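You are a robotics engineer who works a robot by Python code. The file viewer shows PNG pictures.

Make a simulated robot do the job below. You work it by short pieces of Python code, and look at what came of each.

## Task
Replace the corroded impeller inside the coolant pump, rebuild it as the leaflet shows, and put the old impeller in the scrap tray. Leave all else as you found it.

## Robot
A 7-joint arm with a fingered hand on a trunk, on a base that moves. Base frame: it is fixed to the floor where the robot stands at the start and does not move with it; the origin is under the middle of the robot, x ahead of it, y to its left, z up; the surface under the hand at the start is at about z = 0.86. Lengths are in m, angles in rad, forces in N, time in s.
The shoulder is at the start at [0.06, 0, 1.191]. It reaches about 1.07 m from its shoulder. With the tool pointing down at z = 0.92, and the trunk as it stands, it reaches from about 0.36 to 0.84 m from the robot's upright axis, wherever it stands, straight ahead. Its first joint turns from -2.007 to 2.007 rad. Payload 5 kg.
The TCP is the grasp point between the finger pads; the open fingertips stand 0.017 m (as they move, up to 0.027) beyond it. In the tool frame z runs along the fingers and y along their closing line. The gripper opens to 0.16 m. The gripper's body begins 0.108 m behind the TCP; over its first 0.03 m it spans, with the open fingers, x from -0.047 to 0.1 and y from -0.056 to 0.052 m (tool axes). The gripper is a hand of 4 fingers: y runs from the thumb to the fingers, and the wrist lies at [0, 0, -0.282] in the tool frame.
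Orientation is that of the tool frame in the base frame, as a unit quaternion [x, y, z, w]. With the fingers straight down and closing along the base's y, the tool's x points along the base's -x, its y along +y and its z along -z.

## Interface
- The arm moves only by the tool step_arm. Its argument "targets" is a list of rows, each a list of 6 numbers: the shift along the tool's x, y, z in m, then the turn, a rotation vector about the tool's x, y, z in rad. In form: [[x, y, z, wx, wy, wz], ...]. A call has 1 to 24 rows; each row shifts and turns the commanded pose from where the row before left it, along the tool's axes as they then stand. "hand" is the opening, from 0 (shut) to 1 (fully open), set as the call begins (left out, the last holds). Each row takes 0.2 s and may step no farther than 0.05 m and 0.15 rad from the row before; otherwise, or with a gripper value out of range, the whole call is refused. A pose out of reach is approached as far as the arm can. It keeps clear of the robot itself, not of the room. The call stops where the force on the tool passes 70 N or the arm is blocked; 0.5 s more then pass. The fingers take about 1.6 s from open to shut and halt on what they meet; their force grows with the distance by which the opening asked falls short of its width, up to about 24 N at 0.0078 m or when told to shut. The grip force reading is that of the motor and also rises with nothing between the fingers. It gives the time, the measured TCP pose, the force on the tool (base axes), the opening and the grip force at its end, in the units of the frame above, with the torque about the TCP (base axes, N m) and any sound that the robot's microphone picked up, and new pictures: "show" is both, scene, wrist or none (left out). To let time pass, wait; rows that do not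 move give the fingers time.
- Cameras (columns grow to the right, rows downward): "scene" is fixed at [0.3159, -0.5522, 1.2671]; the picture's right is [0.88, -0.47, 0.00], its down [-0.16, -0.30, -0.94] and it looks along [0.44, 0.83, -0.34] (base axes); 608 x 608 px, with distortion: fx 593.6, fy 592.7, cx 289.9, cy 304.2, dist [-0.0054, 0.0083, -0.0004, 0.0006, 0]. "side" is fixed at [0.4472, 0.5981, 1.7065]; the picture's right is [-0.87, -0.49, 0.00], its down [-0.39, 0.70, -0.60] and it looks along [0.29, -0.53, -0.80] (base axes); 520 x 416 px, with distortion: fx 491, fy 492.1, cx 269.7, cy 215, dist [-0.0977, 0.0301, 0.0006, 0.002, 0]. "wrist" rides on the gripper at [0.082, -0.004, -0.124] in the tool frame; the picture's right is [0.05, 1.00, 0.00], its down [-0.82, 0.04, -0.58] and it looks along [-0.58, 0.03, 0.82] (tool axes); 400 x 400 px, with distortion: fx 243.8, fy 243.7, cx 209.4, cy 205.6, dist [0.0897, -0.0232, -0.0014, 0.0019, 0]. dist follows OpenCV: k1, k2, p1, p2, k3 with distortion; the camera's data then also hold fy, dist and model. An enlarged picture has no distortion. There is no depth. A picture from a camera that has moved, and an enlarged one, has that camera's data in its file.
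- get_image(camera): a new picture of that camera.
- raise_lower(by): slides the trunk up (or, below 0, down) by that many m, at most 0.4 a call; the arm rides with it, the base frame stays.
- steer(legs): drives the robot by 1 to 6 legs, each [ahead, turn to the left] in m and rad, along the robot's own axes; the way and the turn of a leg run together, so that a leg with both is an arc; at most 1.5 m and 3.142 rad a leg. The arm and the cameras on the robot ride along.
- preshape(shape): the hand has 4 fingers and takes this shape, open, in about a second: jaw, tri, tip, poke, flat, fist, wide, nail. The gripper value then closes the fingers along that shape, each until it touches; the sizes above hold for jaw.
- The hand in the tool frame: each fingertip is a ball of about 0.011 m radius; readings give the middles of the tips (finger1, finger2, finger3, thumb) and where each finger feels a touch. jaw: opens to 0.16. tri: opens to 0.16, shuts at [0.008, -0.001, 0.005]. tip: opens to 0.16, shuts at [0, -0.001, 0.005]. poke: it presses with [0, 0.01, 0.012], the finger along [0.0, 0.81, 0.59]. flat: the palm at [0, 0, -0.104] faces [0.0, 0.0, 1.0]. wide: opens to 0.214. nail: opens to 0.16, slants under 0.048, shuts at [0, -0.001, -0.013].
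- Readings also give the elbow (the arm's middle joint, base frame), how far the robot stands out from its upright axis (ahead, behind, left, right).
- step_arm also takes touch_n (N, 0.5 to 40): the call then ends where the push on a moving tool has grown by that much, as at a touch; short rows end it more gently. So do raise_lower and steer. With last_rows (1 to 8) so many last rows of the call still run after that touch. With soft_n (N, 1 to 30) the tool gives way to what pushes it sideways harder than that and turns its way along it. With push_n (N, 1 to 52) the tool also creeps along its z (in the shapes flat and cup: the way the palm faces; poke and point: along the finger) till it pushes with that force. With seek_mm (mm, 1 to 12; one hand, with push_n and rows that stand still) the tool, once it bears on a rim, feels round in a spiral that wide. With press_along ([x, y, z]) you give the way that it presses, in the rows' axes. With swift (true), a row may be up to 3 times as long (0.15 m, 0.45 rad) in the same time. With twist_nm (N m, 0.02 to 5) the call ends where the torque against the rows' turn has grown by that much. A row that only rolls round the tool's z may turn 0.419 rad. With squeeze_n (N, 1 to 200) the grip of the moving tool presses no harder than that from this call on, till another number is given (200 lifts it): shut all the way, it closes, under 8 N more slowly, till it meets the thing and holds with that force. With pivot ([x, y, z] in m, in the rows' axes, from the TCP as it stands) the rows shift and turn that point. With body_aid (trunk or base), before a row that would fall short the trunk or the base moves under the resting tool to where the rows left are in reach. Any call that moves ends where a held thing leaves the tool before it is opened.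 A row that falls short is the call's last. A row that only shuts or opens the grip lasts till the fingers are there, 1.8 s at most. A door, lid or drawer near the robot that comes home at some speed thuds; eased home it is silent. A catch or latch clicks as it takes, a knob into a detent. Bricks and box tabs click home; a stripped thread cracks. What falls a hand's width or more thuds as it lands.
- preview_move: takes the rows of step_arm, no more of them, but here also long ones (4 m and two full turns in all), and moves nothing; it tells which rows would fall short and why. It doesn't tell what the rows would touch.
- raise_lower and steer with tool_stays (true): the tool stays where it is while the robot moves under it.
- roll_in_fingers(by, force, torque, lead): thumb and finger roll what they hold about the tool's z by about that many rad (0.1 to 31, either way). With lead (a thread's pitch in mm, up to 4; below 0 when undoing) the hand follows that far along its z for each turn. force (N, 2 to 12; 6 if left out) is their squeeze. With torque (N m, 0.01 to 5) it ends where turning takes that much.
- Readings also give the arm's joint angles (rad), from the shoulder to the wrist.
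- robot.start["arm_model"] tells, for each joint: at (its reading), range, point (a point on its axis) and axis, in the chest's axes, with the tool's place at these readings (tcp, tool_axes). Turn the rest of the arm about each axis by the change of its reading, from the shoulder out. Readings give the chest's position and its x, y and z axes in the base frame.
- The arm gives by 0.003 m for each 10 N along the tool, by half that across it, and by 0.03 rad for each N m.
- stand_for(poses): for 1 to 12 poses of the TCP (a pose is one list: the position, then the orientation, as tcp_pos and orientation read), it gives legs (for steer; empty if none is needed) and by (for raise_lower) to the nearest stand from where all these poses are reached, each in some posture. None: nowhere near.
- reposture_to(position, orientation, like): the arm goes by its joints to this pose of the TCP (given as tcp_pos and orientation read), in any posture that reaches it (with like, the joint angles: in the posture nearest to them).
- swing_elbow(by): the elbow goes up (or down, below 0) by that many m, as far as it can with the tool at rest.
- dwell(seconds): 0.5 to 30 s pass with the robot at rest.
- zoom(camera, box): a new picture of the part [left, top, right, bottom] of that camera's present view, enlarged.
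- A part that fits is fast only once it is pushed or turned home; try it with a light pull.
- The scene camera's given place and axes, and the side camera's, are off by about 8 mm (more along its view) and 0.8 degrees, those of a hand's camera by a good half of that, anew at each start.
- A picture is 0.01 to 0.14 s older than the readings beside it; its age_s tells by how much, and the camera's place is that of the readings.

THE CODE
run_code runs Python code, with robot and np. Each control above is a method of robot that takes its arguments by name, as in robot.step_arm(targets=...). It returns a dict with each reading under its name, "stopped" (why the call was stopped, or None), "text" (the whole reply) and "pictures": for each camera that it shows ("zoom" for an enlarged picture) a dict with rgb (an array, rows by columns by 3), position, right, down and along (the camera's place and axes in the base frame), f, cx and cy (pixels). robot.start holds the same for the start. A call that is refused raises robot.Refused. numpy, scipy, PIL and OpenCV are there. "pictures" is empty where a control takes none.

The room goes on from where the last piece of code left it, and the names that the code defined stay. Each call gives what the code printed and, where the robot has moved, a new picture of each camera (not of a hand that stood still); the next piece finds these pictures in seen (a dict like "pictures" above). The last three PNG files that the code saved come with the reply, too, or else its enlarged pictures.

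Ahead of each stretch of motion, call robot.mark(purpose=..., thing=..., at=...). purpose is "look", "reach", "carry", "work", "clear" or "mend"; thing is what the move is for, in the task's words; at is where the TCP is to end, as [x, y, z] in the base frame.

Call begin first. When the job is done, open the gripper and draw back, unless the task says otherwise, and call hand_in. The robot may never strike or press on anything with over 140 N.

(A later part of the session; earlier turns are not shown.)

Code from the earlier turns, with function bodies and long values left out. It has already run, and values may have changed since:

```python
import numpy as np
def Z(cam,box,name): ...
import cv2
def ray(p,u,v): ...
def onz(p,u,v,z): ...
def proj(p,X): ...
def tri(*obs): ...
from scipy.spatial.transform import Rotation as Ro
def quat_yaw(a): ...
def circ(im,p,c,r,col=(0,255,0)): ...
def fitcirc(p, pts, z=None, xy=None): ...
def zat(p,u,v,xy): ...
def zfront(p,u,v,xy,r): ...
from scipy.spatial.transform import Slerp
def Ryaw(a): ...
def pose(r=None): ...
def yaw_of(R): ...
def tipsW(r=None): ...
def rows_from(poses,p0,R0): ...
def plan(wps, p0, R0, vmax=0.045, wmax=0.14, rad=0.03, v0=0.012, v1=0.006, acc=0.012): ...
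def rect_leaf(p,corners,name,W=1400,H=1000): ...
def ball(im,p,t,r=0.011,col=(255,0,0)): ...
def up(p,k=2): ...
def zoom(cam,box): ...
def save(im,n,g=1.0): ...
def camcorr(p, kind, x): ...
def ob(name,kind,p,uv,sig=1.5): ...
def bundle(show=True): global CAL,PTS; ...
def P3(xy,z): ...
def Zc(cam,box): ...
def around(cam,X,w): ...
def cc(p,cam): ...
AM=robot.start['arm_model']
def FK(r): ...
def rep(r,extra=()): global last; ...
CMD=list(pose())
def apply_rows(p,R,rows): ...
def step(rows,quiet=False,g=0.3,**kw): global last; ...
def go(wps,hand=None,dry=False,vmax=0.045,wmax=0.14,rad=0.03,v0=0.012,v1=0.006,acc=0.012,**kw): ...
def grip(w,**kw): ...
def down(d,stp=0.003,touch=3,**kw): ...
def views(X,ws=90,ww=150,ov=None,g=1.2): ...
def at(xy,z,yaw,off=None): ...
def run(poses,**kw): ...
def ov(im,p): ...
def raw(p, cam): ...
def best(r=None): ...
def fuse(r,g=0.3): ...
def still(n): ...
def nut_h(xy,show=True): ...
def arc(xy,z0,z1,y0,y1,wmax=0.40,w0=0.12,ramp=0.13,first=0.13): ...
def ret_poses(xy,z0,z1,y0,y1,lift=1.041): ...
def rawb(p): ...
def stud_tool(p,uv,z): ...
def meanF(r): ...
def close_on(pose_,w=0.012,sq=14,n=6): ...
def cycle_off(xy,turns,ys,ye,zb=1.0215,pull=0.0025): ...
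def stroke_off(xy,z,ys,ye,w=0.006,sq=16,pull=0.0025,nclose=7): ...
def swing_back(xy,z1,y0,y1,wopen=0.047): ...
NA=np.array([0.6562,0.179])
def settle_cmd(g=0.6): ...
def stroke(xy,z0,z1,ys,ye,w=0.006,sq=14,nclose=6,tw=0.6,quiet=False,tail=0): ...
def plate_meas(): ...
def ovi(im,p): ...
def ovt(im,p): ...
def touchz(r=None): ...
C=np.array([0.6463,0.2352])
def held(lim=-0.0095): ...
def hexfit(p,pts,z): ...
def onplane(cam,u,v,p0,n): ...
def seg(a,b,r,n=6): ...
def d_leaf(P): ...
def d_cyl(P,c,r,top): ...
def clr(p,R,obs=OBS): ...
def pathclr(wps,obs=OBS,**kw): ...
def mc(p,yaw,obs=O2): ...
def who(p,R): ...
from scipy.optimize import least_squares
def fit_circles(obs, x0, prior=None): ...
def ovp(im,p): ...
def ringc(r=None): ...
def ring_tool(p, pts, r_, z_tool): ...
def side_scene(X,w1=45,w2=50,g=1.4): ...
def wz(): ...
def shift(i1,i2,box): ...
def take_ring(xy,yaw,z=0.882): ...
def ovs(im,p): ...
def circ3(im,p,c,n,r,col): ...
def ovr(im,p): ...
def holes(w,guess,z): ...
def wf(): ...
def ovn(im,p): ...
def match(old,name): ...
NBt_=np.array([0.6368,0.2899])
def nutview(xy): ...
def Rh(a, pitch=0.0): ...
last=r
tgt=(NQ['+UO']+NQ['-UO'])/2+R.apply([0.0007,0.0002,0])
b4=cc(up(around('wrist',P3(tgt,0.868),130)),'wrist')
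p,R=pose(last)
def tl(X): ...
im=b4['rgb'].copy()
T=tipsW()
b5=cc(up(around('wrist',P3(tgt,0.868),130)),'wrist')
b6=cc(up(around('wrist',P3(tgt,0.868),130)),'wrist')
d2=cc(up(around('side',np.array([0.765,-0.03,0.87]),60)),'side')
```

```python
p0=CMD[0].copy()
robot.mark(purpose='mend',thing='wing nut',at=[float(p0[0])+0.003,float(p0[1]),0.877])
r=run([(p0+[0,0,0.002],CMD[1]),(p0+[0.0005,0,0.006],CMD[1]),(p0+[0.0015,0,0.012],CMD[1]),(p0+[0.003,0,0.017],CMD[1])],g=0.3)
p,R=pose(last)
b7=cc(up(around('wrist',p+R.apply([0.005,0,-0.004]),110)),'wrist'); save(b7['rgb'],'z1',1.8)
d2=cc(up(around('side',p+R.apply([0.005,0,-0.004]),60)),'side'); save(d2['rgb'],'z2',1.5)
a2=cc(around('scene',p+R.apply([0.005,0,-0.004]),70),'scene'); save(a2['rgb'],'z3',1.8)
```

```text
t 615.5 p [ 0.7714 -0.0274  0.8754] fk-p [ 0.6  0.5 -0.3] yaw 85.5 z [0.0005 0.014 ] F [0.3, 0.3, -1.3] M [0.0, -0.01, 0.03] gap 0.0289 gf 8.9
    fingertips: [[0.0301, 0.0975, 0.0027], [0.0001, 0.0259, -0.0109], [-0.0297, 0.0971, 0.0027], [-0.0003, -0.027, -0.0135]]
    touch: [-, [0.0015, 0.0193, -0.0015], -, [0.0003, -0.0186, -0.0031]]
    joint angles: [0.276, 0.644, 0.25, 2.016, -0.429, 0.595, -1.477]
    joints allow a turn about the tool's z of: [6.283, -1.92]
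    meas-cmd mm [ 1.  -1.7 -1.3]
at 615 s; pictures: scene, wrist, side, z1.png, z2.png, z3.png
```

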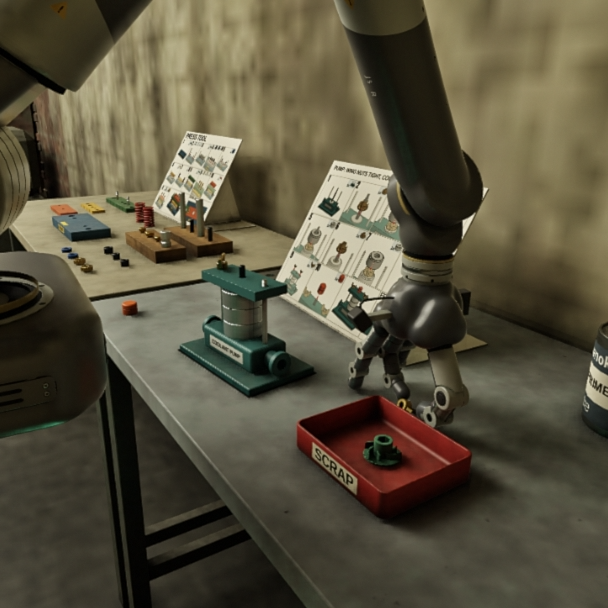

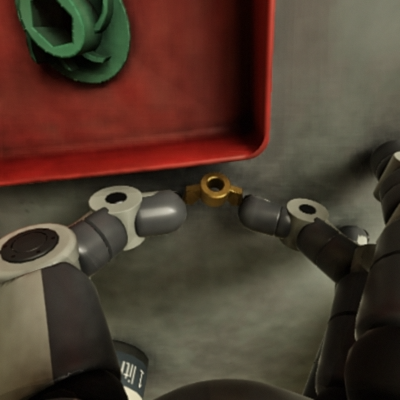

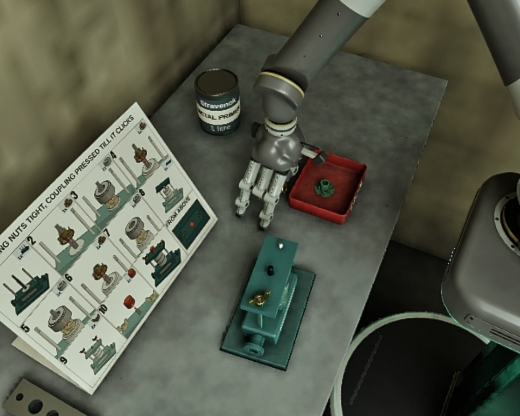

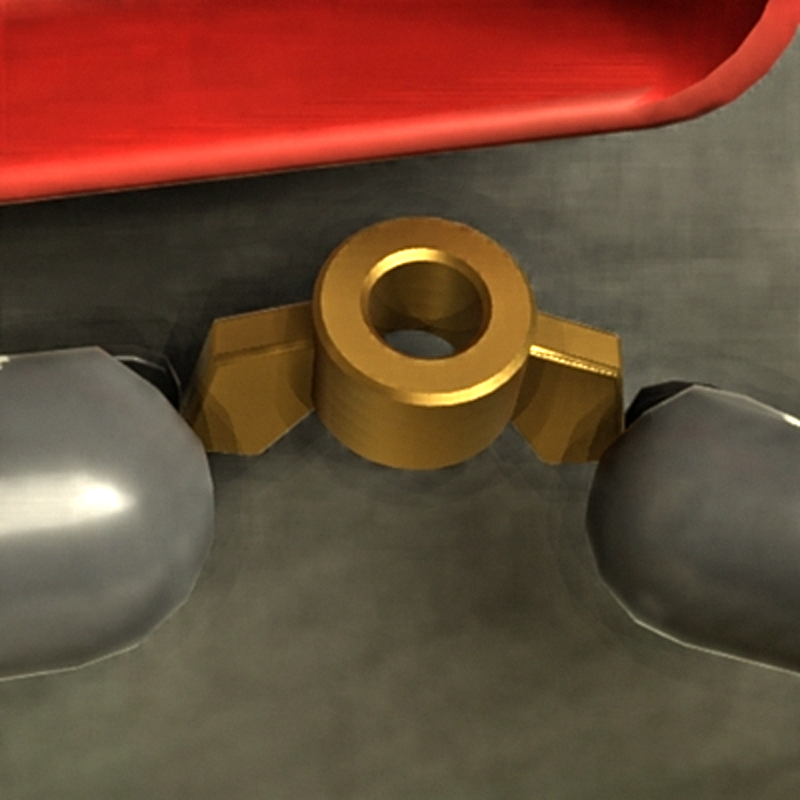

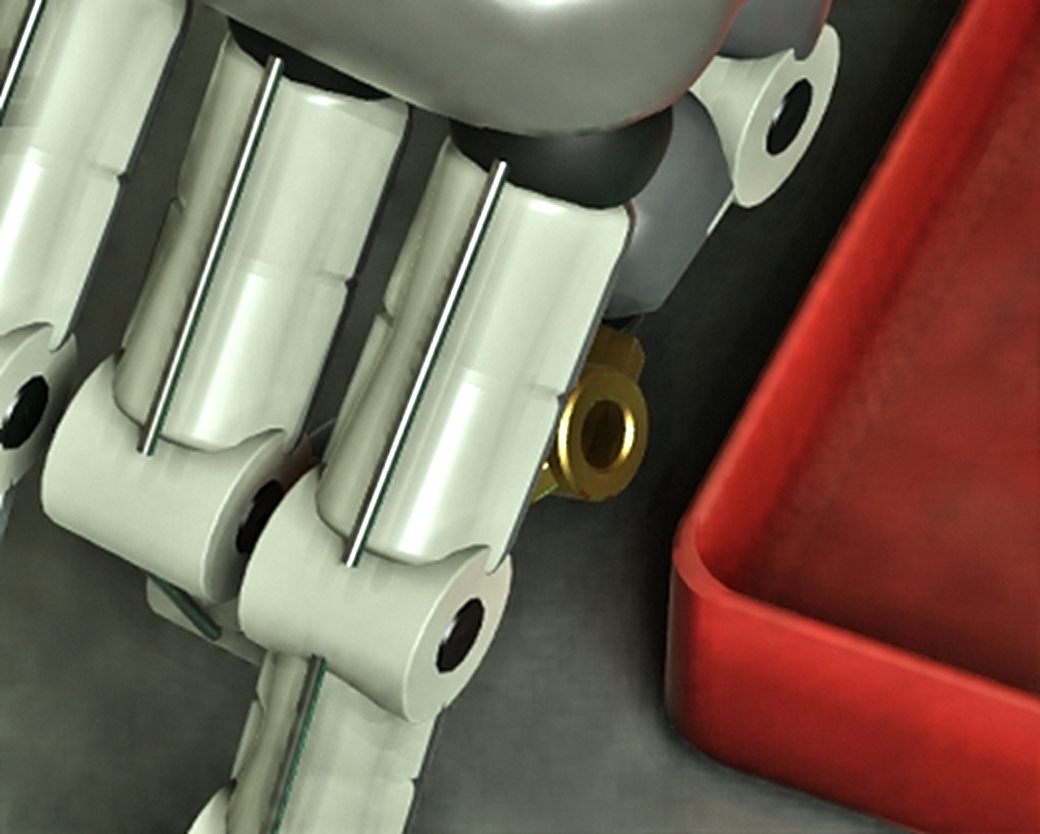

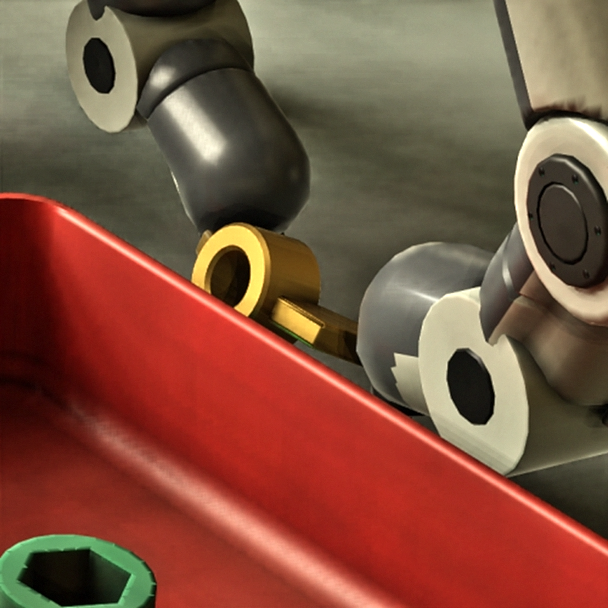

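```python
import time
time.sleep(2.0)
b8=cc(up(around('wrist',p+R.apply([0.005,0,-0.004]),110)),'wrist')
g7=cv2.cvtColor(b7['rgb'],cv2.COLOR_RGB2GRAY).astype(np.float32);g8=cv2.cvtColor(b8['rgb'],cv2.COLOR_RGB2GRAY).astype(np.float32)
print('shift px',cv2.phaseCorrelate(g7[200:480,230:600],g8[200:480,230:600]))
save(b8['rgb'],'z1',1.8)
dP=cc(up(around('side',np.array([0.647,0.235,1.0]),100)),'side'); save(dP['rgb'],'z2',1.4)
sP=cc(around('scene',np.array([0.647,0.235,1.0]),96),'scene'); save(up(sP)['rgb'],'z3',1.5)
```

```text
shift px ((0.48325633459319306, 0.0048318077230078416), 1.0547445373535156)
at 615 s; pictures: z1.png, z2.png, z3.png
```

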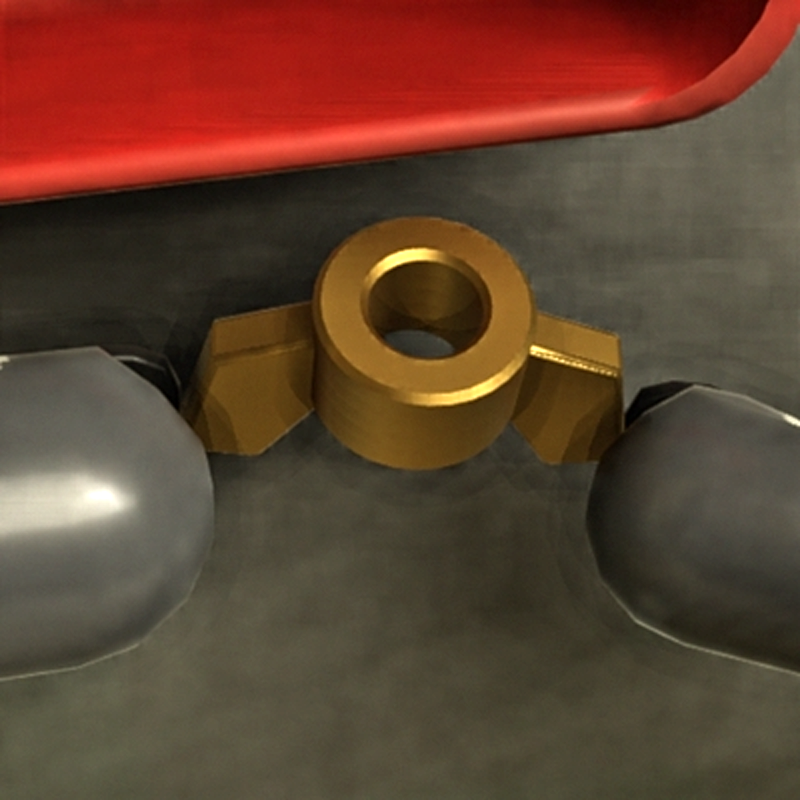

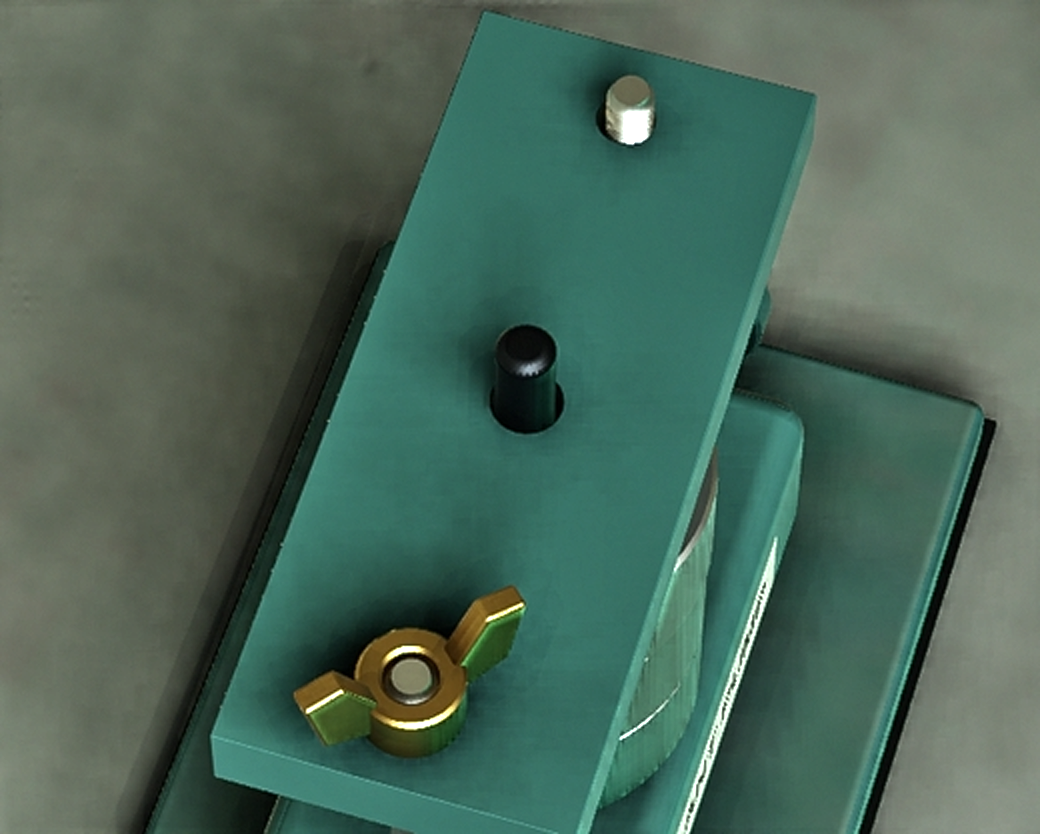

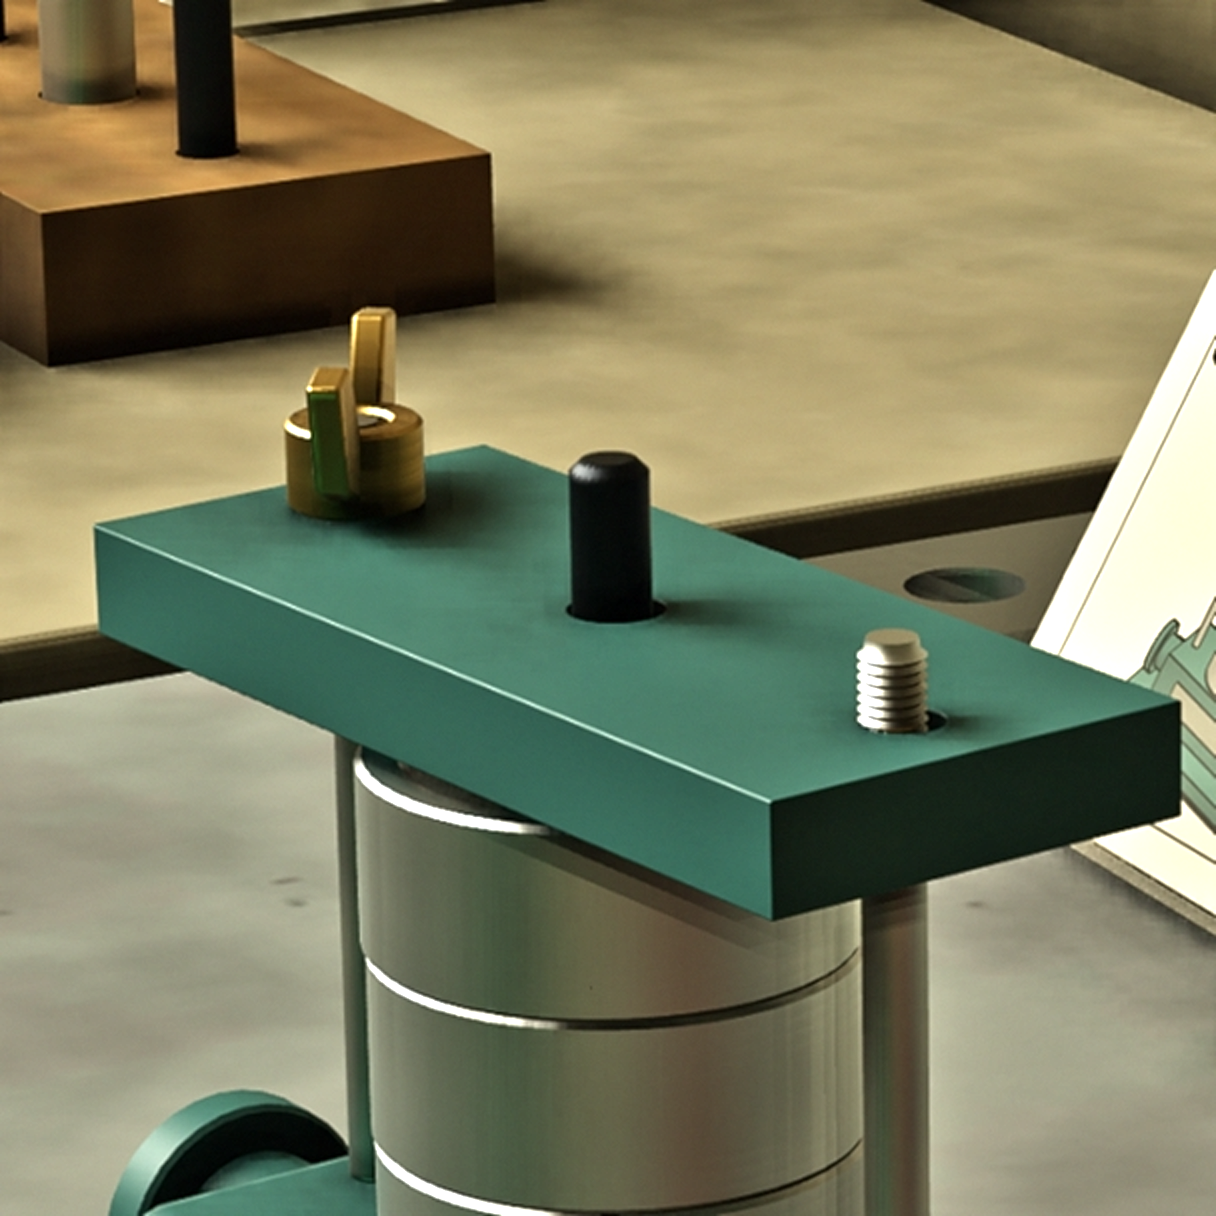

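```python
sU=up(sP)
M_={'A':((630,91),(891,636)),'S':((527,347),(610,459)),'B':((411,676),(355,420)),'c+-':((484,12),(1180,703)),'c--':((816,95),(771,803)),'c++':((212,735),(485,446))}
MP={}
for k,(a_,b_) in M_.items():
    X,e=tri((dP,*a_),(sU,*b_));MP[k]=X;print(k,np.round(X,4),e)
print('old',NA,C,NBt_)
# nut model: x=wing axis, y=normal, z=up axis (mm)
def nutfit(obs,x0):
    def res(x):
        Rn=Ro.from_rotvec(x[3:]);o=[]
        for cam,m,uv in obs:
            X=p+R.apply(x[:3]+Rn.apply(np.array(m)/1000));Q=X-cam['position'];d=Q@cam['along']
            o+=[(cam['cx']+cam['f']*(Q@cam['right'])/d-uv[0])*d/cam['f']*1000,(cam['cy']+cam['f']*(Q@cam['down'])/d-uv[1])*d/cam['f']*1000]
        return np.array(o)
    s=least_squares(res,x0,x_scale=[.001]*3+[.03]*3);return s.x,np.round(s.fun,2)
p,R=pose(last)
u0=np.array([-np.cos(0.52),0,np.sin(0.52)]);w0=np.array([0,1,0.]);n0=np.cross(u0,w0)
print(n0)
Rn0=Ro.from_matrix(np.c_[w0,n0,u0])
sg=1 if n0[2]<0 else -1
obs=[(b8,(-16,2*sg,6),(214,358)),(b8,(16,2*sg,6),(620,375)),(b8,(-16,-2*sg,6),(215,320)),(b8,(16,-2*sg,6),(619,337)),(b8,(-12.3,2*sg,21),(260,453)),(b8,(12.3,2*sg,21),(550,463)),(b8,(0,0,0),(426,304)),(b8,(0,8.3*sg,10.8),(416,469)),(b8,(0,8.3*sg,0.7),(424,405)),(b8,(0,-8.3*sg,0.7),(427,217))]
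x,e=nutfit(obs,np.r_[0.017,0,-0.012,Rn0.as_rotvec()]);print(np.round(x[:3]*1000,1),e)
RnT=Ro.from_rotvec(x[3:]);oT=x[:3].copy();print('u',RnT.apply([0,0,1]).round(3),'w',RnT.apply([1,0,0]).round(3),'pitch',np.degrees(np.arctan2(RnT.apply([0,0,1])[2],-RnT.apply([0,0,1])[0])))
for m in [(19,0,19.5),(-19,0,19.5)]: print(np.round((oT+RnT.apply(np.array(m)/1000))*1000,1))
print('scene check',proj(a2,p+R.apply(oT)))
```

```text
A [0.6577 0.1784 1.0109] [0.0002, 0.0002]
S [0.6469 0.233  1.0186] [0.0001, 0.0001]
B [0.6365 0.2878 1.0108] [0.0, 0.0]
c+- [0.6898 0.17   1.0008] [0.0001, 0.0001]
c-- [0.6335 0.158  1.0009] [0.0001, 0.0001]
c++ [0.661  0.3062 0.9996] [0.0, 0.0]
old [0.6562 0.179 ] [0.6463 0.2352] [0.6368 0.2899]
[-0.4969  0.     -0.8678]
[ 17.9   1.  -10.2] [-0.05  0.15  0.21  0.12  0.1  -0.29  0.08 -0.3   0.09 -0.   -0.13  0.08
 -0.04  0.06 -0.14 -0.05  0.06 -0.01 -0.18  0.24]
u [-0.893 -0.018  0.449] w [-0.012  1.     0.016] pitch 26.686343549486114
[ 0.2 19.6 -1.2]
[  0.7 -18.4  -1.8]
scene check [232.0531 283.5723]
at 615 s; pictures: none, as the robot has not moved
```

```python
eAx=(MP['B']-MP['A'])[:2];eAx/=np.linalg.norm(eAx);eLat=np.array([eAx[1],-eAx[0]]);azP=np.arctan2(eAx[1],eAx[0]);print(np.degrees(azP))
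NA2=MP['A'][:2]+[0.0,0.001]
def pv(P): return robot.preview_move(targets=[[float(x) for x in w] for w in rows_from(P,*CMD)])['text'].split('\nfingertips')[0]
for az in (100,90,80):
  for al in (0,7):
    A=np.radians(az);q=NA2+0.030*eAx+0.005*eLat
    P=[(np.array([0.772,-0.027,0.92]),Rh(np.radians(0),np.radians(88))),(np.array([0.765,-0.01,0.98]),Rh(np.radians(0.3*az),np.radians(70))),(np.array([0.745,0.03,1.03]),Rh(np.radians(0.62*az),np.radians(48))),
       (np.array([0.71,0.09,1.06]),Rh(np.radians(0.86*az),np.radians(24))),(np.array([0.675,0.16,1.06]),Rh(A,np.radians(3-al))),(P3(q,1.05),Rh(A,-np.radians(al))),(P3(q,1.02),Rh(A,-np.radians(al))),(P3(NA2,1.02),Rh(A,-np.radians(al)))]
    print(az,al,pv(P))
```

```text
100.97251153113336
100 0 would fall short: row 5, 6, 7, 8 (row 5: the arm would meet the robot's body; short by 0.049 m and 0.262 rad; another posture of the arm reaches the last pose; with body_aid the robot looks for a place from which the rows are in reach)
100 7 would fall short: row 5, 6, 7, 8 (row 5: the arm would meet the robot's body; short by 0.055 m and 0.384 rad; another posture of the arm reaches the last pose; with body_aid the robot looks for a place from which the rows are in reach)
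90 0 would fall short: row 5, 6, 7, 8 (row 5: the arm would meet the robot's body; short by 0.023 m and 0.122 rad; another posture of the arm reaches the last pose; with body_aid the robot looks for a place from which the rows are in reach)
90 7 would fall short: row 5, 6, 7, 8 (row 5: the arm would meet the robot's body; short by 0.035 m and 0.244 rad; another posture of the arm reaches the last pose; with body_aid the robot looks for a place from which the rows are in reach)
80 0 would fall short: row 5, 6, 7, 8 (row 5: the arm would meet the robot's body; short by 0.003 m and 0.017 rad; another posture of the arm reaches the last pose; with body_aid the robot looks for a place from which the rows are in reach)
80 7 would fall short: row 5, 6, 7, 8 (row 5: the arm would meet the robot's body; short by 0.021 m and 0.14 rad; another posture of the arm reaches the last pose; with body_aid the robot looks for a place from which the rows are in reach)
at 615 s; pictures: scene, wrist, side
```

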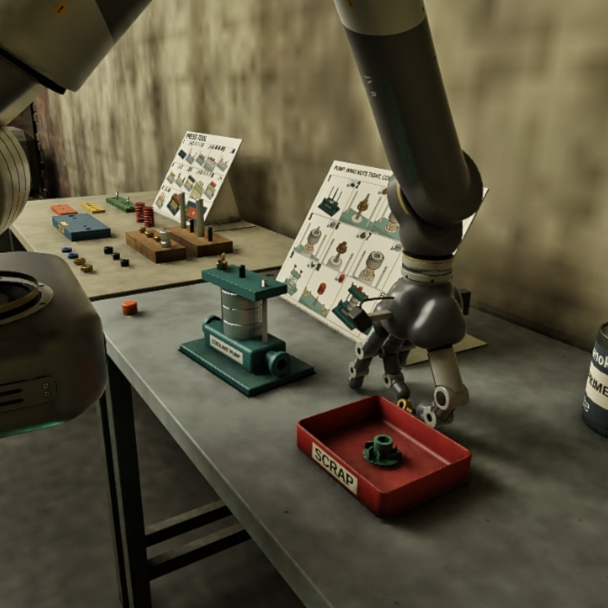

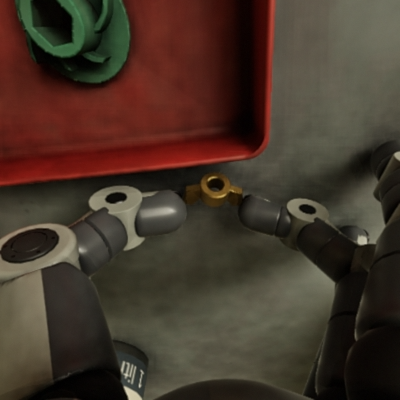

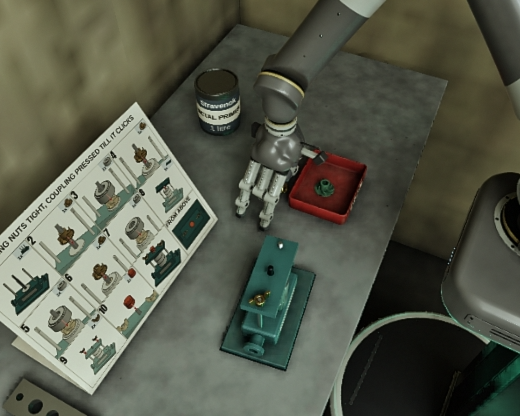

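```python
AX=np.array(AM['axis']);AX/=np.linalg.norm(AX,axis=1)[:,None];PT=np.array(AM['point']);RG=np.array(AM['range'])
def fkq(q,chest):
    T=np.eye(4);J=[]
    for i in range(7):
        J.append(T[:3,:3]@PT[i]+T[:3,3]+chest)
        Rm=Ro.from_rotvec(AX[i]*(q[i]-AM['at'][i])).as_matrix();M=np.eye(4);M[:3,:3]=Rm;M[:3,3]=PT[i]-Rm@PT[i];T=T@M
    return T[:3,:3]@np.array(AM['tcp'])+T[:3,3]+chest,T[:3,:3]@np.array(AM['tool_axes']).T,np.array(J)
def ik(pp,RR,q0,chest,q3=None):
    def res(q):
        a,b,_=fkq(q,chest);o=np.r_[(a-pp)*10,Ro.from_matrix(b@RR.as_matrix().T).as_rotvec()*3,(q-q0)*0.01]
        return o if q3 is None else np.r_[o,(q[2]-q3)]
    s=least_squares(res,q0);return s.x
chest=np.array(last['chest position']);q0=np.array(last['joint angles']);print(chest,q0)
q=NA2+0.030*eAx+0.005*eLat
for az,al in ((100,5),(80,0),(65,0),(45,5)):
  for q3 in (0.0,0.25,0.6,0.9):
    qq=q0.copy()
    for f in np.linspace(0,1,8)[1:]:
        qq=ik(P3(np.array([0.772,-0.027])*(1-f)+q*f,0.9+0.12*f),Rh(np.radians(az*f),np.radians(90-(90+al)*f)),qq,chest,0.25+(q3-0.25)*f)
    print(az,al,np.round(qq,2),'elbow',np.round(fkq(qq,chest)[2][3],2),'wrist',np.round(fkq(qq,chest)[2][5],2))
print(np.round(RG,2))
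```

```text
[ 0.2311 -0.0006  1.1935] [ 0.276  0.644  0.25   2.016 -0.429  0.595 -1.477]
100 5 [ 0.16  0.96  0.    2.08  0.54  2.09 -5.32] elbow [ 0.63 -0.05  1.38] wrist [ 0.71 -0.07  1.  ]
100 5 [ 0.4   0.99  0.25  2.08 -1.44 -1.82 -0.83] elbow [ 0.61 -0.12  1.37] wrist [ 0.71 -0.07  1.  ]
100 5 [ 0.73  1.12  0.6   2.08 -1.81 -1.47 -0.81] elbow [ 0.58 -0.23  1.33] wrist [ 0.71 -0.07  1.  ]
100 5 [ 1.01  1.37  0.9   2.08 -2.26 -1.18 -0.62] elbow [ 0.52 -0.31  1.25] wrist [ 0.71 -0.07  1.  ]
80 0 [ 0.21  0.86  0.    2.37 -0.99 -1.91 -1.05] elbow [ 0.6  -0.07  1.42] wrist [ 0.61 -0.07  1.02]
80 0 [ 0.47  0.89  0.25  2.37 -1.2  -1.63 -1.16] elbow [ 0.58 -0.14  1.41] wrist [ 0.61 -0.07  1.02]
80 0 [ 0.85  1.03  0.6   2.37 -1.52 -1.22 -1.23] elbow [ 0.54 -0.25  1.37] wrist [ 0.61 -0.07  1.02]
80 0 [ 1.18  1.32  0.9   2.37 -2.01 -0.77 -1.12] elbow [ 0.46 -0.34  1.27] wrist [ 0.61 -0.07  1.02]
65 0 [ 0.18  0.88  0.    2.54 -0.66 -2.01 -1.18] elbow [ 0.61 -0.06  1.41] wrist [ 0.54 -0.05  1.02]
65 0 [ 0.47  0.91  0.25  2.54 -0.88 -1.7  -1.38] elbow [ 0.59 -0.14  1.4 ] wrist [ 0.54 -0.05  1.02]
65 0 [ 0.9   1.08  0.6   2.54 -1.18 -1.21 -1.61] elbow [ 0.53 -0.27  1.35] wrist [ 0.54 -0.05  1.02]
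65 0 [ 1.34  1.47  0.9   2.54 -1.6  -0.54 -1.76] elbow [ 0.41 -0.37  1.21] wrist [ 0.54 -0.05  1.02]
45 5 [-0.07  1.08  0.    2.67  0.64 -3.07 -0.52] elbow [0.65 0.02 1.34] wrist [0.46 0.01 1.  ]
45 5 [ 0.31  1.12  0.25  2.67 -0.19 -2.29 -1.4 ] elbow [ 0.64 -0.1   1.33] wrist [0.46 0.01 1.  ]
45 5 [ 0.95  1.41  0.6   2.67 -0.78 -1.45 -2.11] elbow [ 0.53 -0.3   1.22] wrist [0.46 0.01 1.  ]
45 5 [ 1.51  1.86  0.76  2.67 -0.95 -0.62 -2.73] elbow [ 0.34 -0.36  1.06] wrist [0.46 0.01 1.  ]
[[-1.95  1.95]
 [-0.31  2.71]
 [-2.57  2.57]
 [ 0.03  2.57]
 [-2.86  2.86]
 [-2.86  2.86]
 [-3.    3.  ]]
at 615 s; pictures: none, as the robot has not moved
```

```python
def seg(a,b,r,n=4): return [(*(np.array(a)+(np.array(b)-a)*t),r) for t in np.linspace(0,1,n)]
HN=[]
for ch,r_ in (([(0,0.026,-0.011),(0,0.055,-0.018),(0,0.085,-0.05),(0,0.04,-0.11)],0.012),([(0,-0.027,-0.0135),(0,-0.055,-0.016),(0,-0.08,-0.05),(0,-0.04,-0.11)],0.014),
              ([(0.03,0.097,0.003),(0.03,0.115,-0.025),(0.03,0.11,-0.06),(0.03,0.04,-0.11)],0.013),([(-0.03,0.097,0.003),(-0.03,0.115,-0.025),(-0.03,0.11,-0.06),(-0.03,0.04,-0.11)],0.013)):
    for a_,b_ in zip(ch[:-1],ch[1:]): HN+=seg(a_,b_,r_)
HN+=[(0.085,0,-0.125,0.028),(0,0,-0.15,0.058),(0,0,-0.21,0.048),(0,0,-0.282,0.062),(0.014,0.001,-0.008,0.012)]
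HN=np.array(HN)
def d_box(P,c,ax,h):
    Q=P-c;L=np.c_[Q[:,:2]@ax,Q[:,:2]@np.array([ax[1],-ax[0]]),Q[:,2]];q_=np.abs(L)-h
    return np.linalg.norm(np.maximum(q_,0),axis=1)+np.minimum(q_.max(1),0)
CS=MP['S'][:2]+[0,0.001]
def clrN(pp,RR):
    P=pp+RR.apply(HN[:,:3]);r_=HN[:,3]
    o={'leaf':d_leaf(P),'tin':d_cyl(P,(1.011,-0.161),0.052,0.986),'plate':d_box(P,P3(CS,0.993),eAx,np.array([0.0685,0.029,0.007])),'body':d_box(P,P3(CS,0.885),eAx,np.array([0.115,0.06,0.03])),
       'tray':d_box(P,np.array([0.677,-0.087,0.875]),np.array([-0.09,0.996]),np.array([0.09,0.072,0.017])),'table':P[:,2]-0.86,'studA':d_cyl(P,NA2,0.004,1.01),'shaft':d_cyl(P,CS,0.005,1.018)}
    return {k:round(float((v-r_).min())*1000) for k,v in o.items()}
AL=np.radians(5);RL=Rh(azP,-AL)
qP=NA2+0.030*eAx+0.005*eLat
pS=np.array([0.774,-0.027,0.97]);RS=CMD[1]
qs=ik(pS,RS,q0,chest)
pE=P3(qP-0.03*eAx,1.075)
qe=ik(pE,RL,np.array([0.73,1.12,0.6,2.08,-1.81,-1.47,-0.81]),chest,0.68);print(np.round(qs,2),np.round(qe,2))
for f in np.linspace(0,1,11):
    a_,b_,J=fkq(qs+(qe-qs)*f,chest);print(np.round(a_,3),np.round(b_[:,2],2),clrN(a_,Ro.from_matrix(b_)))
for z in (1.04,1.021): print(clrN(P3(qP,z),RL))
print(clrN(P3(NA2,1.026),RL))
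```

```text
[ 0.34  0.46  0.32  2.   -0.39  0.82 -1.63] [ 0.83  1.01  0.68  2.1  -1.82 -1.55 -0.65]
[ 0.774 -0.027  0.97 ] [ 0.    0.03 -1.  ] {'leaf': 79, 'tin': 186, 'plate': 92, 'body': 72, 'tray': 76, 'table': 96, 'studA': 114, 'shaft': 161}
[ 0.818 -0.051  0.948] [ 0.16 -0.03 -0.99] {'leaf': 58, 'tin': 134, 'plate': 129, 'body': 87, 'tray': 60, 'table': 64, 'studA': 151, 'shaft': 199}
[ 0.861 -0.054  0.935] [ 0.33 -0.   -0.95] {'leaf': 40, 'tin': 89, 'plate': 150, 'body': 101, 'tray': 73, 'table': 43, 'studA': 172, 'shaft': 219}
[ 0.896 -0.036  0.929] [ 0.46  0.09 -0.88] {'leaf': 18, 'tin': 57, 'plate': 158, 'body': 107, 'tray': 81, 'table': 33, 'studA': 180, 'shaft': 224}
[ 0.917 -0.001  0.931] [ 0.56  0.24 -0.8 ] {'leaf': -9, 'tin': 49, 'plate': 150, 'body': 100, 'tray': 68, 'table': 34, 'studA': 173, 'shaft': 215}
[0.921 0.045 0.941] [ 0.59  0.43 -0.68] {'leaf': 6, 'tin': 75, 'plate': 128, 'body': 82, 'tray': 62, 'table': 44, 'studA': 151, 'shaft': 191}
[0.904 0.095 0.959] [ 0.56  0.62 -0.55] {'leaf': 6, 'tin': 121, 'plate': 91, 'body': 62, 'tray': 59, 'table': 63, 'studA': 117, 'shaft': 153}
[0.866 0.14  0.985] [ 0.45  0.8  -0.39] {'leaf': -3, 'tin': 176, 'plate': 44, 'body': 53, 'tray': 52, 'table': 68, 'studA': 72, 'shaft': 102}
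[0.81  0.173 1.016] [ 0.28  0.93 -0.23] {'leaf': 42, 'tin': 192, 'plate': -10, 'body': 65, 'tray': 51, 'table': 73, 'studA': 15, 'shaft': 52}
[0.74  0.188 1.047] [ 0.06  1.   -0.06] {'leaf': 102, 'tin': 193, 'plate': 10, 'body': 63, 'tray': 65, 'table': 82, 'studA': 9, 'shaft': 21}
[0.663 0.18  1.075] [-0.19  0.98  0.09] {'leaf': 173, 'tin': 196, 'plate': 48, 'body': 59, 'tray': 79, 'table': 91, 'studA': 39, 'shaft': 59}
{'leaf': 161, 'tin': 203, 'plate': 13, 'body': 12, 'tray': 61, 'table': 56, 'studA': 13, 'shaft': 17}
{'leaf': 152, 'tin': 201, 'plate': -6, 'body': 2, 'tray': 42, 'table': 37, 'studA': 8, 'shaft': 16}
{'leaf': 154, 'tin': 193, 'plate': -1, 'body': 32, 'tray': 44, 'table': 42, 'studA': -9, 'shaft': 45}
at 615 s; pictures: none, as the robot has not moved
```

```python
robot.mark(purpose='carry',thing='wing nut',at=[float(qP[0]),float(qP[1]),1.045])
r=go([(np.array([0.775,-0.027,0.925]),Rh(np.radians(0),np.radians(88)))],vmax=0.02)
r=robot.swing_elbow(by=-0.10); rep(r); print(r['elbow'],r['stopped'])
CMD[0],CMD[1]=best(),pose(last)[1]
def carry(az,al,end):
    A=np.radians(az)
    return [(np.array([0.768,-0.015,0.985]),Rh(np.radians(0.3*az),np.radians(70))),(np.array([0.745,0.03,1.035]),Rh(np.radians(0.62*az),np.radians(48))),
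       (np.array([0.71,0.09,1.065]),Rh(np.radians(0.86*az),np.radians(24))),(np.array([0.672,0.165,1.062]),Rh(A,np.radians(3-al))),(P3(end,1.042),Rh(A,-np.radians(al)))]
for az in (101,90):
    P=carry(az,5,qP);print(az,pv(P+[(P3(qP,1.02),P[-1][1]),(P3(NA2,1.02),P[-1][1])]))
p,R=pose(last)
b9=cc(up(around('wrist',p+R.apply([0.005,0,-0.004]),110)),'wrist'); save(b9['rgb'],'z1',1.8)
```

```text
t 616.6 p [ 0.7759 -0.0272  0.923 ] fk-p [ 1.5 -1.   0.2] yaw 90.1 z [ 0.032 -0.01 ] F [0.3, 0.0, 0.1] M [-0.01, 0.02, 0.01] gap 0.0289 gf 8.7
    fingertips: [[0.03, 0.0951, 0.0037], [0.0001, 0.0259, -0.0109], [-0.0296, 0.096, 0.0042], [-0.0003, -0.027, -0.0135]]
    touch: [-, [0.0009, 0.0185, -0.0021], -, [0.0012, -0.0181, -0.0029]]
    joint angles: [0.295, 0.536, 0.284, 2.035, -0.454, 0.663, -1.559]
    joints allow a turn about the tool's z of: [6.283, -1.745]
    meas-cmd mm [ 0.9 -0.2 -2. ]
t 618.7 p [ 0.7761 -0.0294  0.9225] fk-p [0.4 0.7 0.7] yaw 90.1 z [ 0.032 -0.01 ] F [0.1, 0.5, 0.2] M [0.02, 0.01, -0.02] gap 0.0289 gf 9.1
    fingertips: [[0.03, 0.0951, 0.0037], [0.0001, 0.0259, -0.0109], [-0.0296, 0.096, 0.0042], [-0.0003, -0.027, -0.0135]]
    touch: [-, [0.0002, 0.0196, -0.0028], -, [0.0008, -0.0183, -0.0019]]
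    joint angles: [0.951, 0.939, 1.15, 2.033, -1.436, 1.127, -1.063]
[0.5054, -0.2433, 1.4102] None
101 would fall short: row 4, 5, 6, 7 (row 4: the arm would meet the robot's body; short by 0.057 m and 0.367 rad; another posture of the arm reaches the last pose; with body_aid the robot looks for a place from which the rows are in reach)
90 would fall short: row 4, 5, 6, 7 (row 4: the arm would meet the robot's body; short by 0.036 m and 0.209 rad; another posture of the arm reaches the last pose; with body_aid the robot looks for a place from which the rows are in reach)
at 619 s; pictures: scene, wrist, side, z1.png
```

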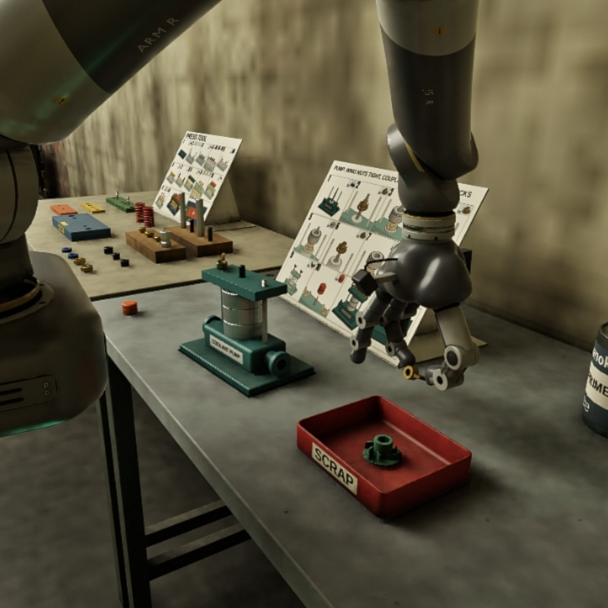

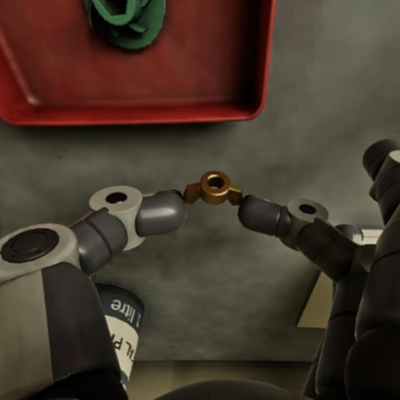

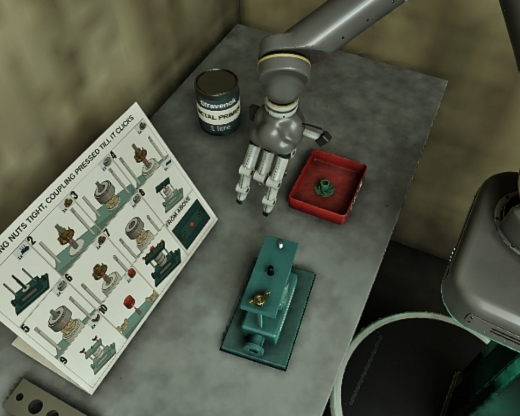

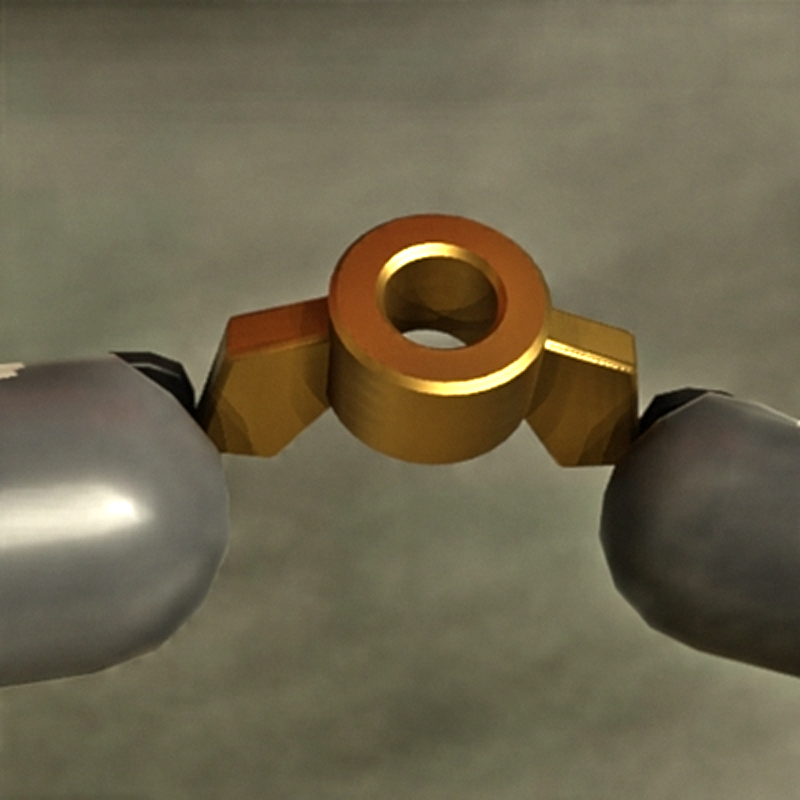

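```python
chest=np.array(last['chest position']);q0=np.array(last['joint angles'])
def jpath(pts,qe,n=22,ease=lambda f:f):
    pts=np.array(pts);L=np.r_[0,np.cumsum(np.linalg.norm(np.diff(pts,axis=0),axis=1))];L/=L[-1]
    from scipy.interpolate import CubicSpline
    cs=CubicSpline(L,pts,bc_type='natural');out=[];qq=q0.copy();Q=[]
    for f in np.linspace(0,1,n+1)[1:]:
        qq_=q0+(qe-q0)*ease(f);tgt_=cs(f)
        def res(v):
            z=qq_.copy();z[[0,1,3]]=v;return fkq(z,chest)[0]-tgt_
        v=least_squares(res,qq[[0,1,3]]).x;qq=qq_.copy();qq[[0,1,3]]=v
        out.append((tgt_,Ro.from_matrix(fkq(qq,chest)[1])));Q.append(qq)
    return out,np.array(Q)
for q3 in (0.7,0.9):
    qe=ik(P3(qP,1.045),RL,np.array([1.01,1.37,0.9,2.08,-2.26,-1.18,-0.62]),chest,q3)
    P,Q=jpath([CMD[0],[0.778,-0.01,0.99],[0.755,0.05,1.055],[0.70,0.13,1.08],[0.672,0.185,1.068],P3(qP,1.045)],qe)
    print(np.round(qe,2))
    for (a_,b_),qq in list(zip(P,Q))[1::3]: print(np.round(a_,3),np.round(b_.as_matrix()[:,2],2),np.round(qq,2),min(clrN(a_,b_).items(),key=lambda t:t[1]))
    print(pv(P))
```

```text
[ 0.81  1.11  0.7   2.09 -1.88 -1.43 -0.73]
[ 0.778 -0.022  0.955] [ 0.22 -0.1  -0.97] [ 0.92  0.71  1.11  2.19 -1.48  0.89 -1.03] ('body', 49)
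[ 0.777 -0.004  1.001] [ 0.44 -0.1  -0.89] [ 0.89  0.4   1.05  2.36 -1.54  0.55 -0.99] ('plate', 62)
[0.766 0.028 1.038] [ 0.55 -0.01 -0.83] [ 0.86  0.14  0.99  2.47 -1.6   0.2  -0.94] ('plate', 40)
[0.746 0.065 1.064] [ 0.57  0.14 -0.81] [ 0.85 -0.05  0.93  2.53 -1.66 -0.15 -0.9 ] ('plate', 33)
[0.717 0.103 1.077] [ 0.49  0.33 -0.81] [ 0.86 -0.12  0.86  2.53 -1.72 -0.5  -0.85] ('plate', 32)
[0.691 0.146 1.08 ] [ 0.27  0.63 -0.73] [ 0.88  0.08  0.8   2.45 -1.78 -0.85 -0.81] ('plate', 38)
[0.67  0.188 1.066] [-0.04  0.96 -0.26] [ 0.88  0.72  0.74  2.26 -1.84 -1.2  -0.76] ('studA', 33)
every row is in reach
[ 0.98  1.28  0.9   2.09 -2.17 -1.23 -0.61]
[ 0.778 -0.022  0.955] [ 0.22 -0.1  -0.97] [ 0.93  0.72  1.13  2.19 -1.5   0.91 -1.02] ('body', 49)
[ 0.777 -0.004  1.001] [ 0.44 -0.11 -0.89] [ 0.92  0.42  1.09  2.37 -1.6   0.59 -0.96] ('plate', 61)
[0.766 0.028 1.038] [ 0.56 -0.03 -0.83] [ 0.9   0.16  1.06  2.48 -1.7   0.27 -0.9 ] ('plate', 41)
[0.746 0.065 1.064] [ 0.59  0.08 -0.81] [ 0.89 -0.07  1.03  2.53 -1.8  -0.05 -0.84] ('plate', 33)
[0.717 0.103 1.077] [ 0.51  0.2  -0.84] [ 0.89 -0.2   0.99  2.53 -1.9  -0.37 -0.78] ('plate', 25)
[0.691 0.146 1.08 ] [ 0.3   0.43 -0.85] [ 0.9  -0.08  0.96  2.44 -2.   -0.7  -0.71] ('plate', 49)
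[0.67  0.188 1.066] [-0.08  0.87 -0.5 ] [ 0.95  0.61  0.92  2.25 -2.1  -1.02 -0.65] ('studA', 37)
every row is in reach
at 619 s; pictures: scene, wrist, side
```

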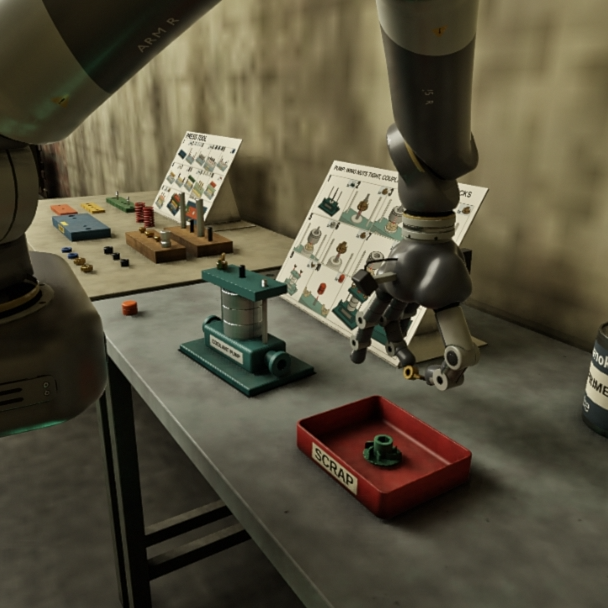

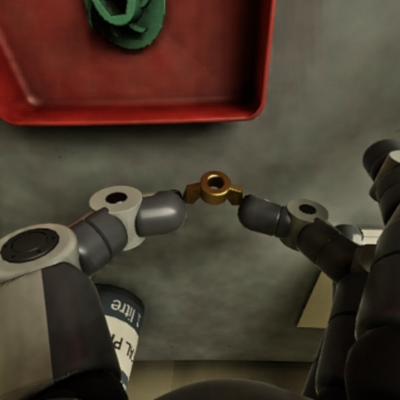

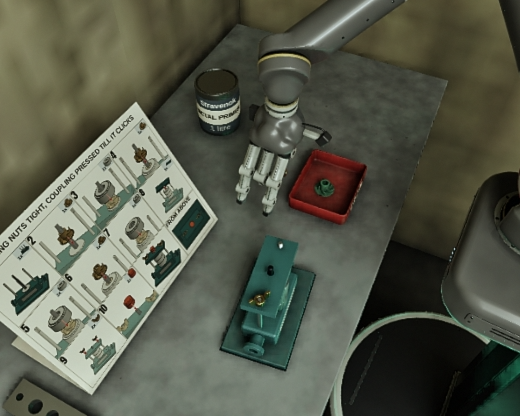

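```python
qe=ik(P3(qP,1.045),RL,np.array([0.81,1.11,0.7,2.09,-1.88,-1.43,-0.73]),chest,0.75)
best_=None
for ex in (1.0,0.85,0.7):
    P,Q=jpath([CMD[0],[0.80,-0.015,0.965],[0.805,0.035,1.02],[0.765,0.11,1.065],[0.70,0.17,1.075],[0.668,0.198,1.063],P3(qP,1.045)],qe,n=60,ease=lambda f:1-(1-f)**(1/ex))
    Rs=[CMD[1]]+[b_ for a_,b_ in P];ang=[(a_.inv()*b_).magnitude() for a_,b_ in zip(Rs[:-1],Rs[1:])]
    print(ex,round(sum(ang),2),np.round(np.array(ang)[::6],3),'q',np.round(Q.min(0),2),np.round(Q.max(0),2))
    cl=[clrN(*w) for w in P];print({k:min(c[k] for c in cl) for k in cl[0]})
    if ex==0.7: P7=P
def resample(P,N,w0=0.35):
    ps=np.array([CMD[0]]+[a_ for a_,b_ in P]);Rs=Ro.concatenate([CMD[1]]+[b_ for a_,b_ in P])
    d=np.maximum(np.linalg.norm(np.diff(ps,axis=0),axis=1)/0.03,(Rs[:-1].inv()*Rs[1:]).magnitude()/0.14);s=np.r_[0,np.cumsum(d)]
    k=np.arange(N)+0.5;v=np.minimum(1,np.minimum(w0+0.22*k,0.2+0.2*(N-k)));ss=np.cumsum(v)/v.sum()*s[-1]
    sl=Slerp(s,Rs);return [(np.array([np.interp(t,s,ps[:,j]) for j in range(3)]),sl(min(t,s[-1]))) for t in ss]
PC=resample(P7,24);rows=np.array(rows_from(PC,*CMD));print(np.linalg.norm(rows[:,:3],axis=1).max(),np.linalg.norm(rows[:,3:],axis=1).max())
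print(pv(PC))
print(pv(PC[1::2]+[(P3(qP,1.02),RL),(P3(NA2,1.035),RL),(P3(NA2,1.02),RL)]))
```

```text
1.0 2.92 [0.057 0.049 0.044 0.04  0.037 0.034 0.035 0.041 0.059 0.085] q [ 0.85  0.11  0.75  2.06 -1.94 -1.38 -1.06] [ 0.95  1.14  1.14  2.43 -1.44  1.09 -0.71]
{'leaf': 63, 'tin': 154, 'plate': 18, 'body': 16, 'tray': 36, 'table': 47, 'studA': 16, 'shaft': 18}
0.85 2.82 [0.064 0.052 0.046 0.041 0.037 0.036 0.037 0.045 0.055 0.062] q [ 0.85  0.2   0.75  2.06 -1.94 -1.38 -1.06] [ 0.95  1.14  1.14  2.4  -1.45  1.08 -0.71]
{'leaf': 64, 'tin': 152, 'plate': 18, 'body': 16, 'tray': 36, 'table': 47, 'studA': 16, 'shaft': 18}
0.7 2.74 [0.074 0.056 0.047 0.041 0.038 0.038 0.041 0.044 0.044 0.044] q [ 0.85  0.3   0.75  2.07 -1.94 -1.38 -1.05] [ 0.98  1.14  1.14  2.38 -1.45  1.07 -0.71]
{'leaf': 64, 'tin': 151, 'plate': 18, 'body': 16, 'tray': 36, 'table': 47, 'studA': 16, 'shaft': 18}
0.021443821690580765 0.12794168839545145
every row is in reach
every row is in reach
at 619 s; pictures: scene, wrist, side
```

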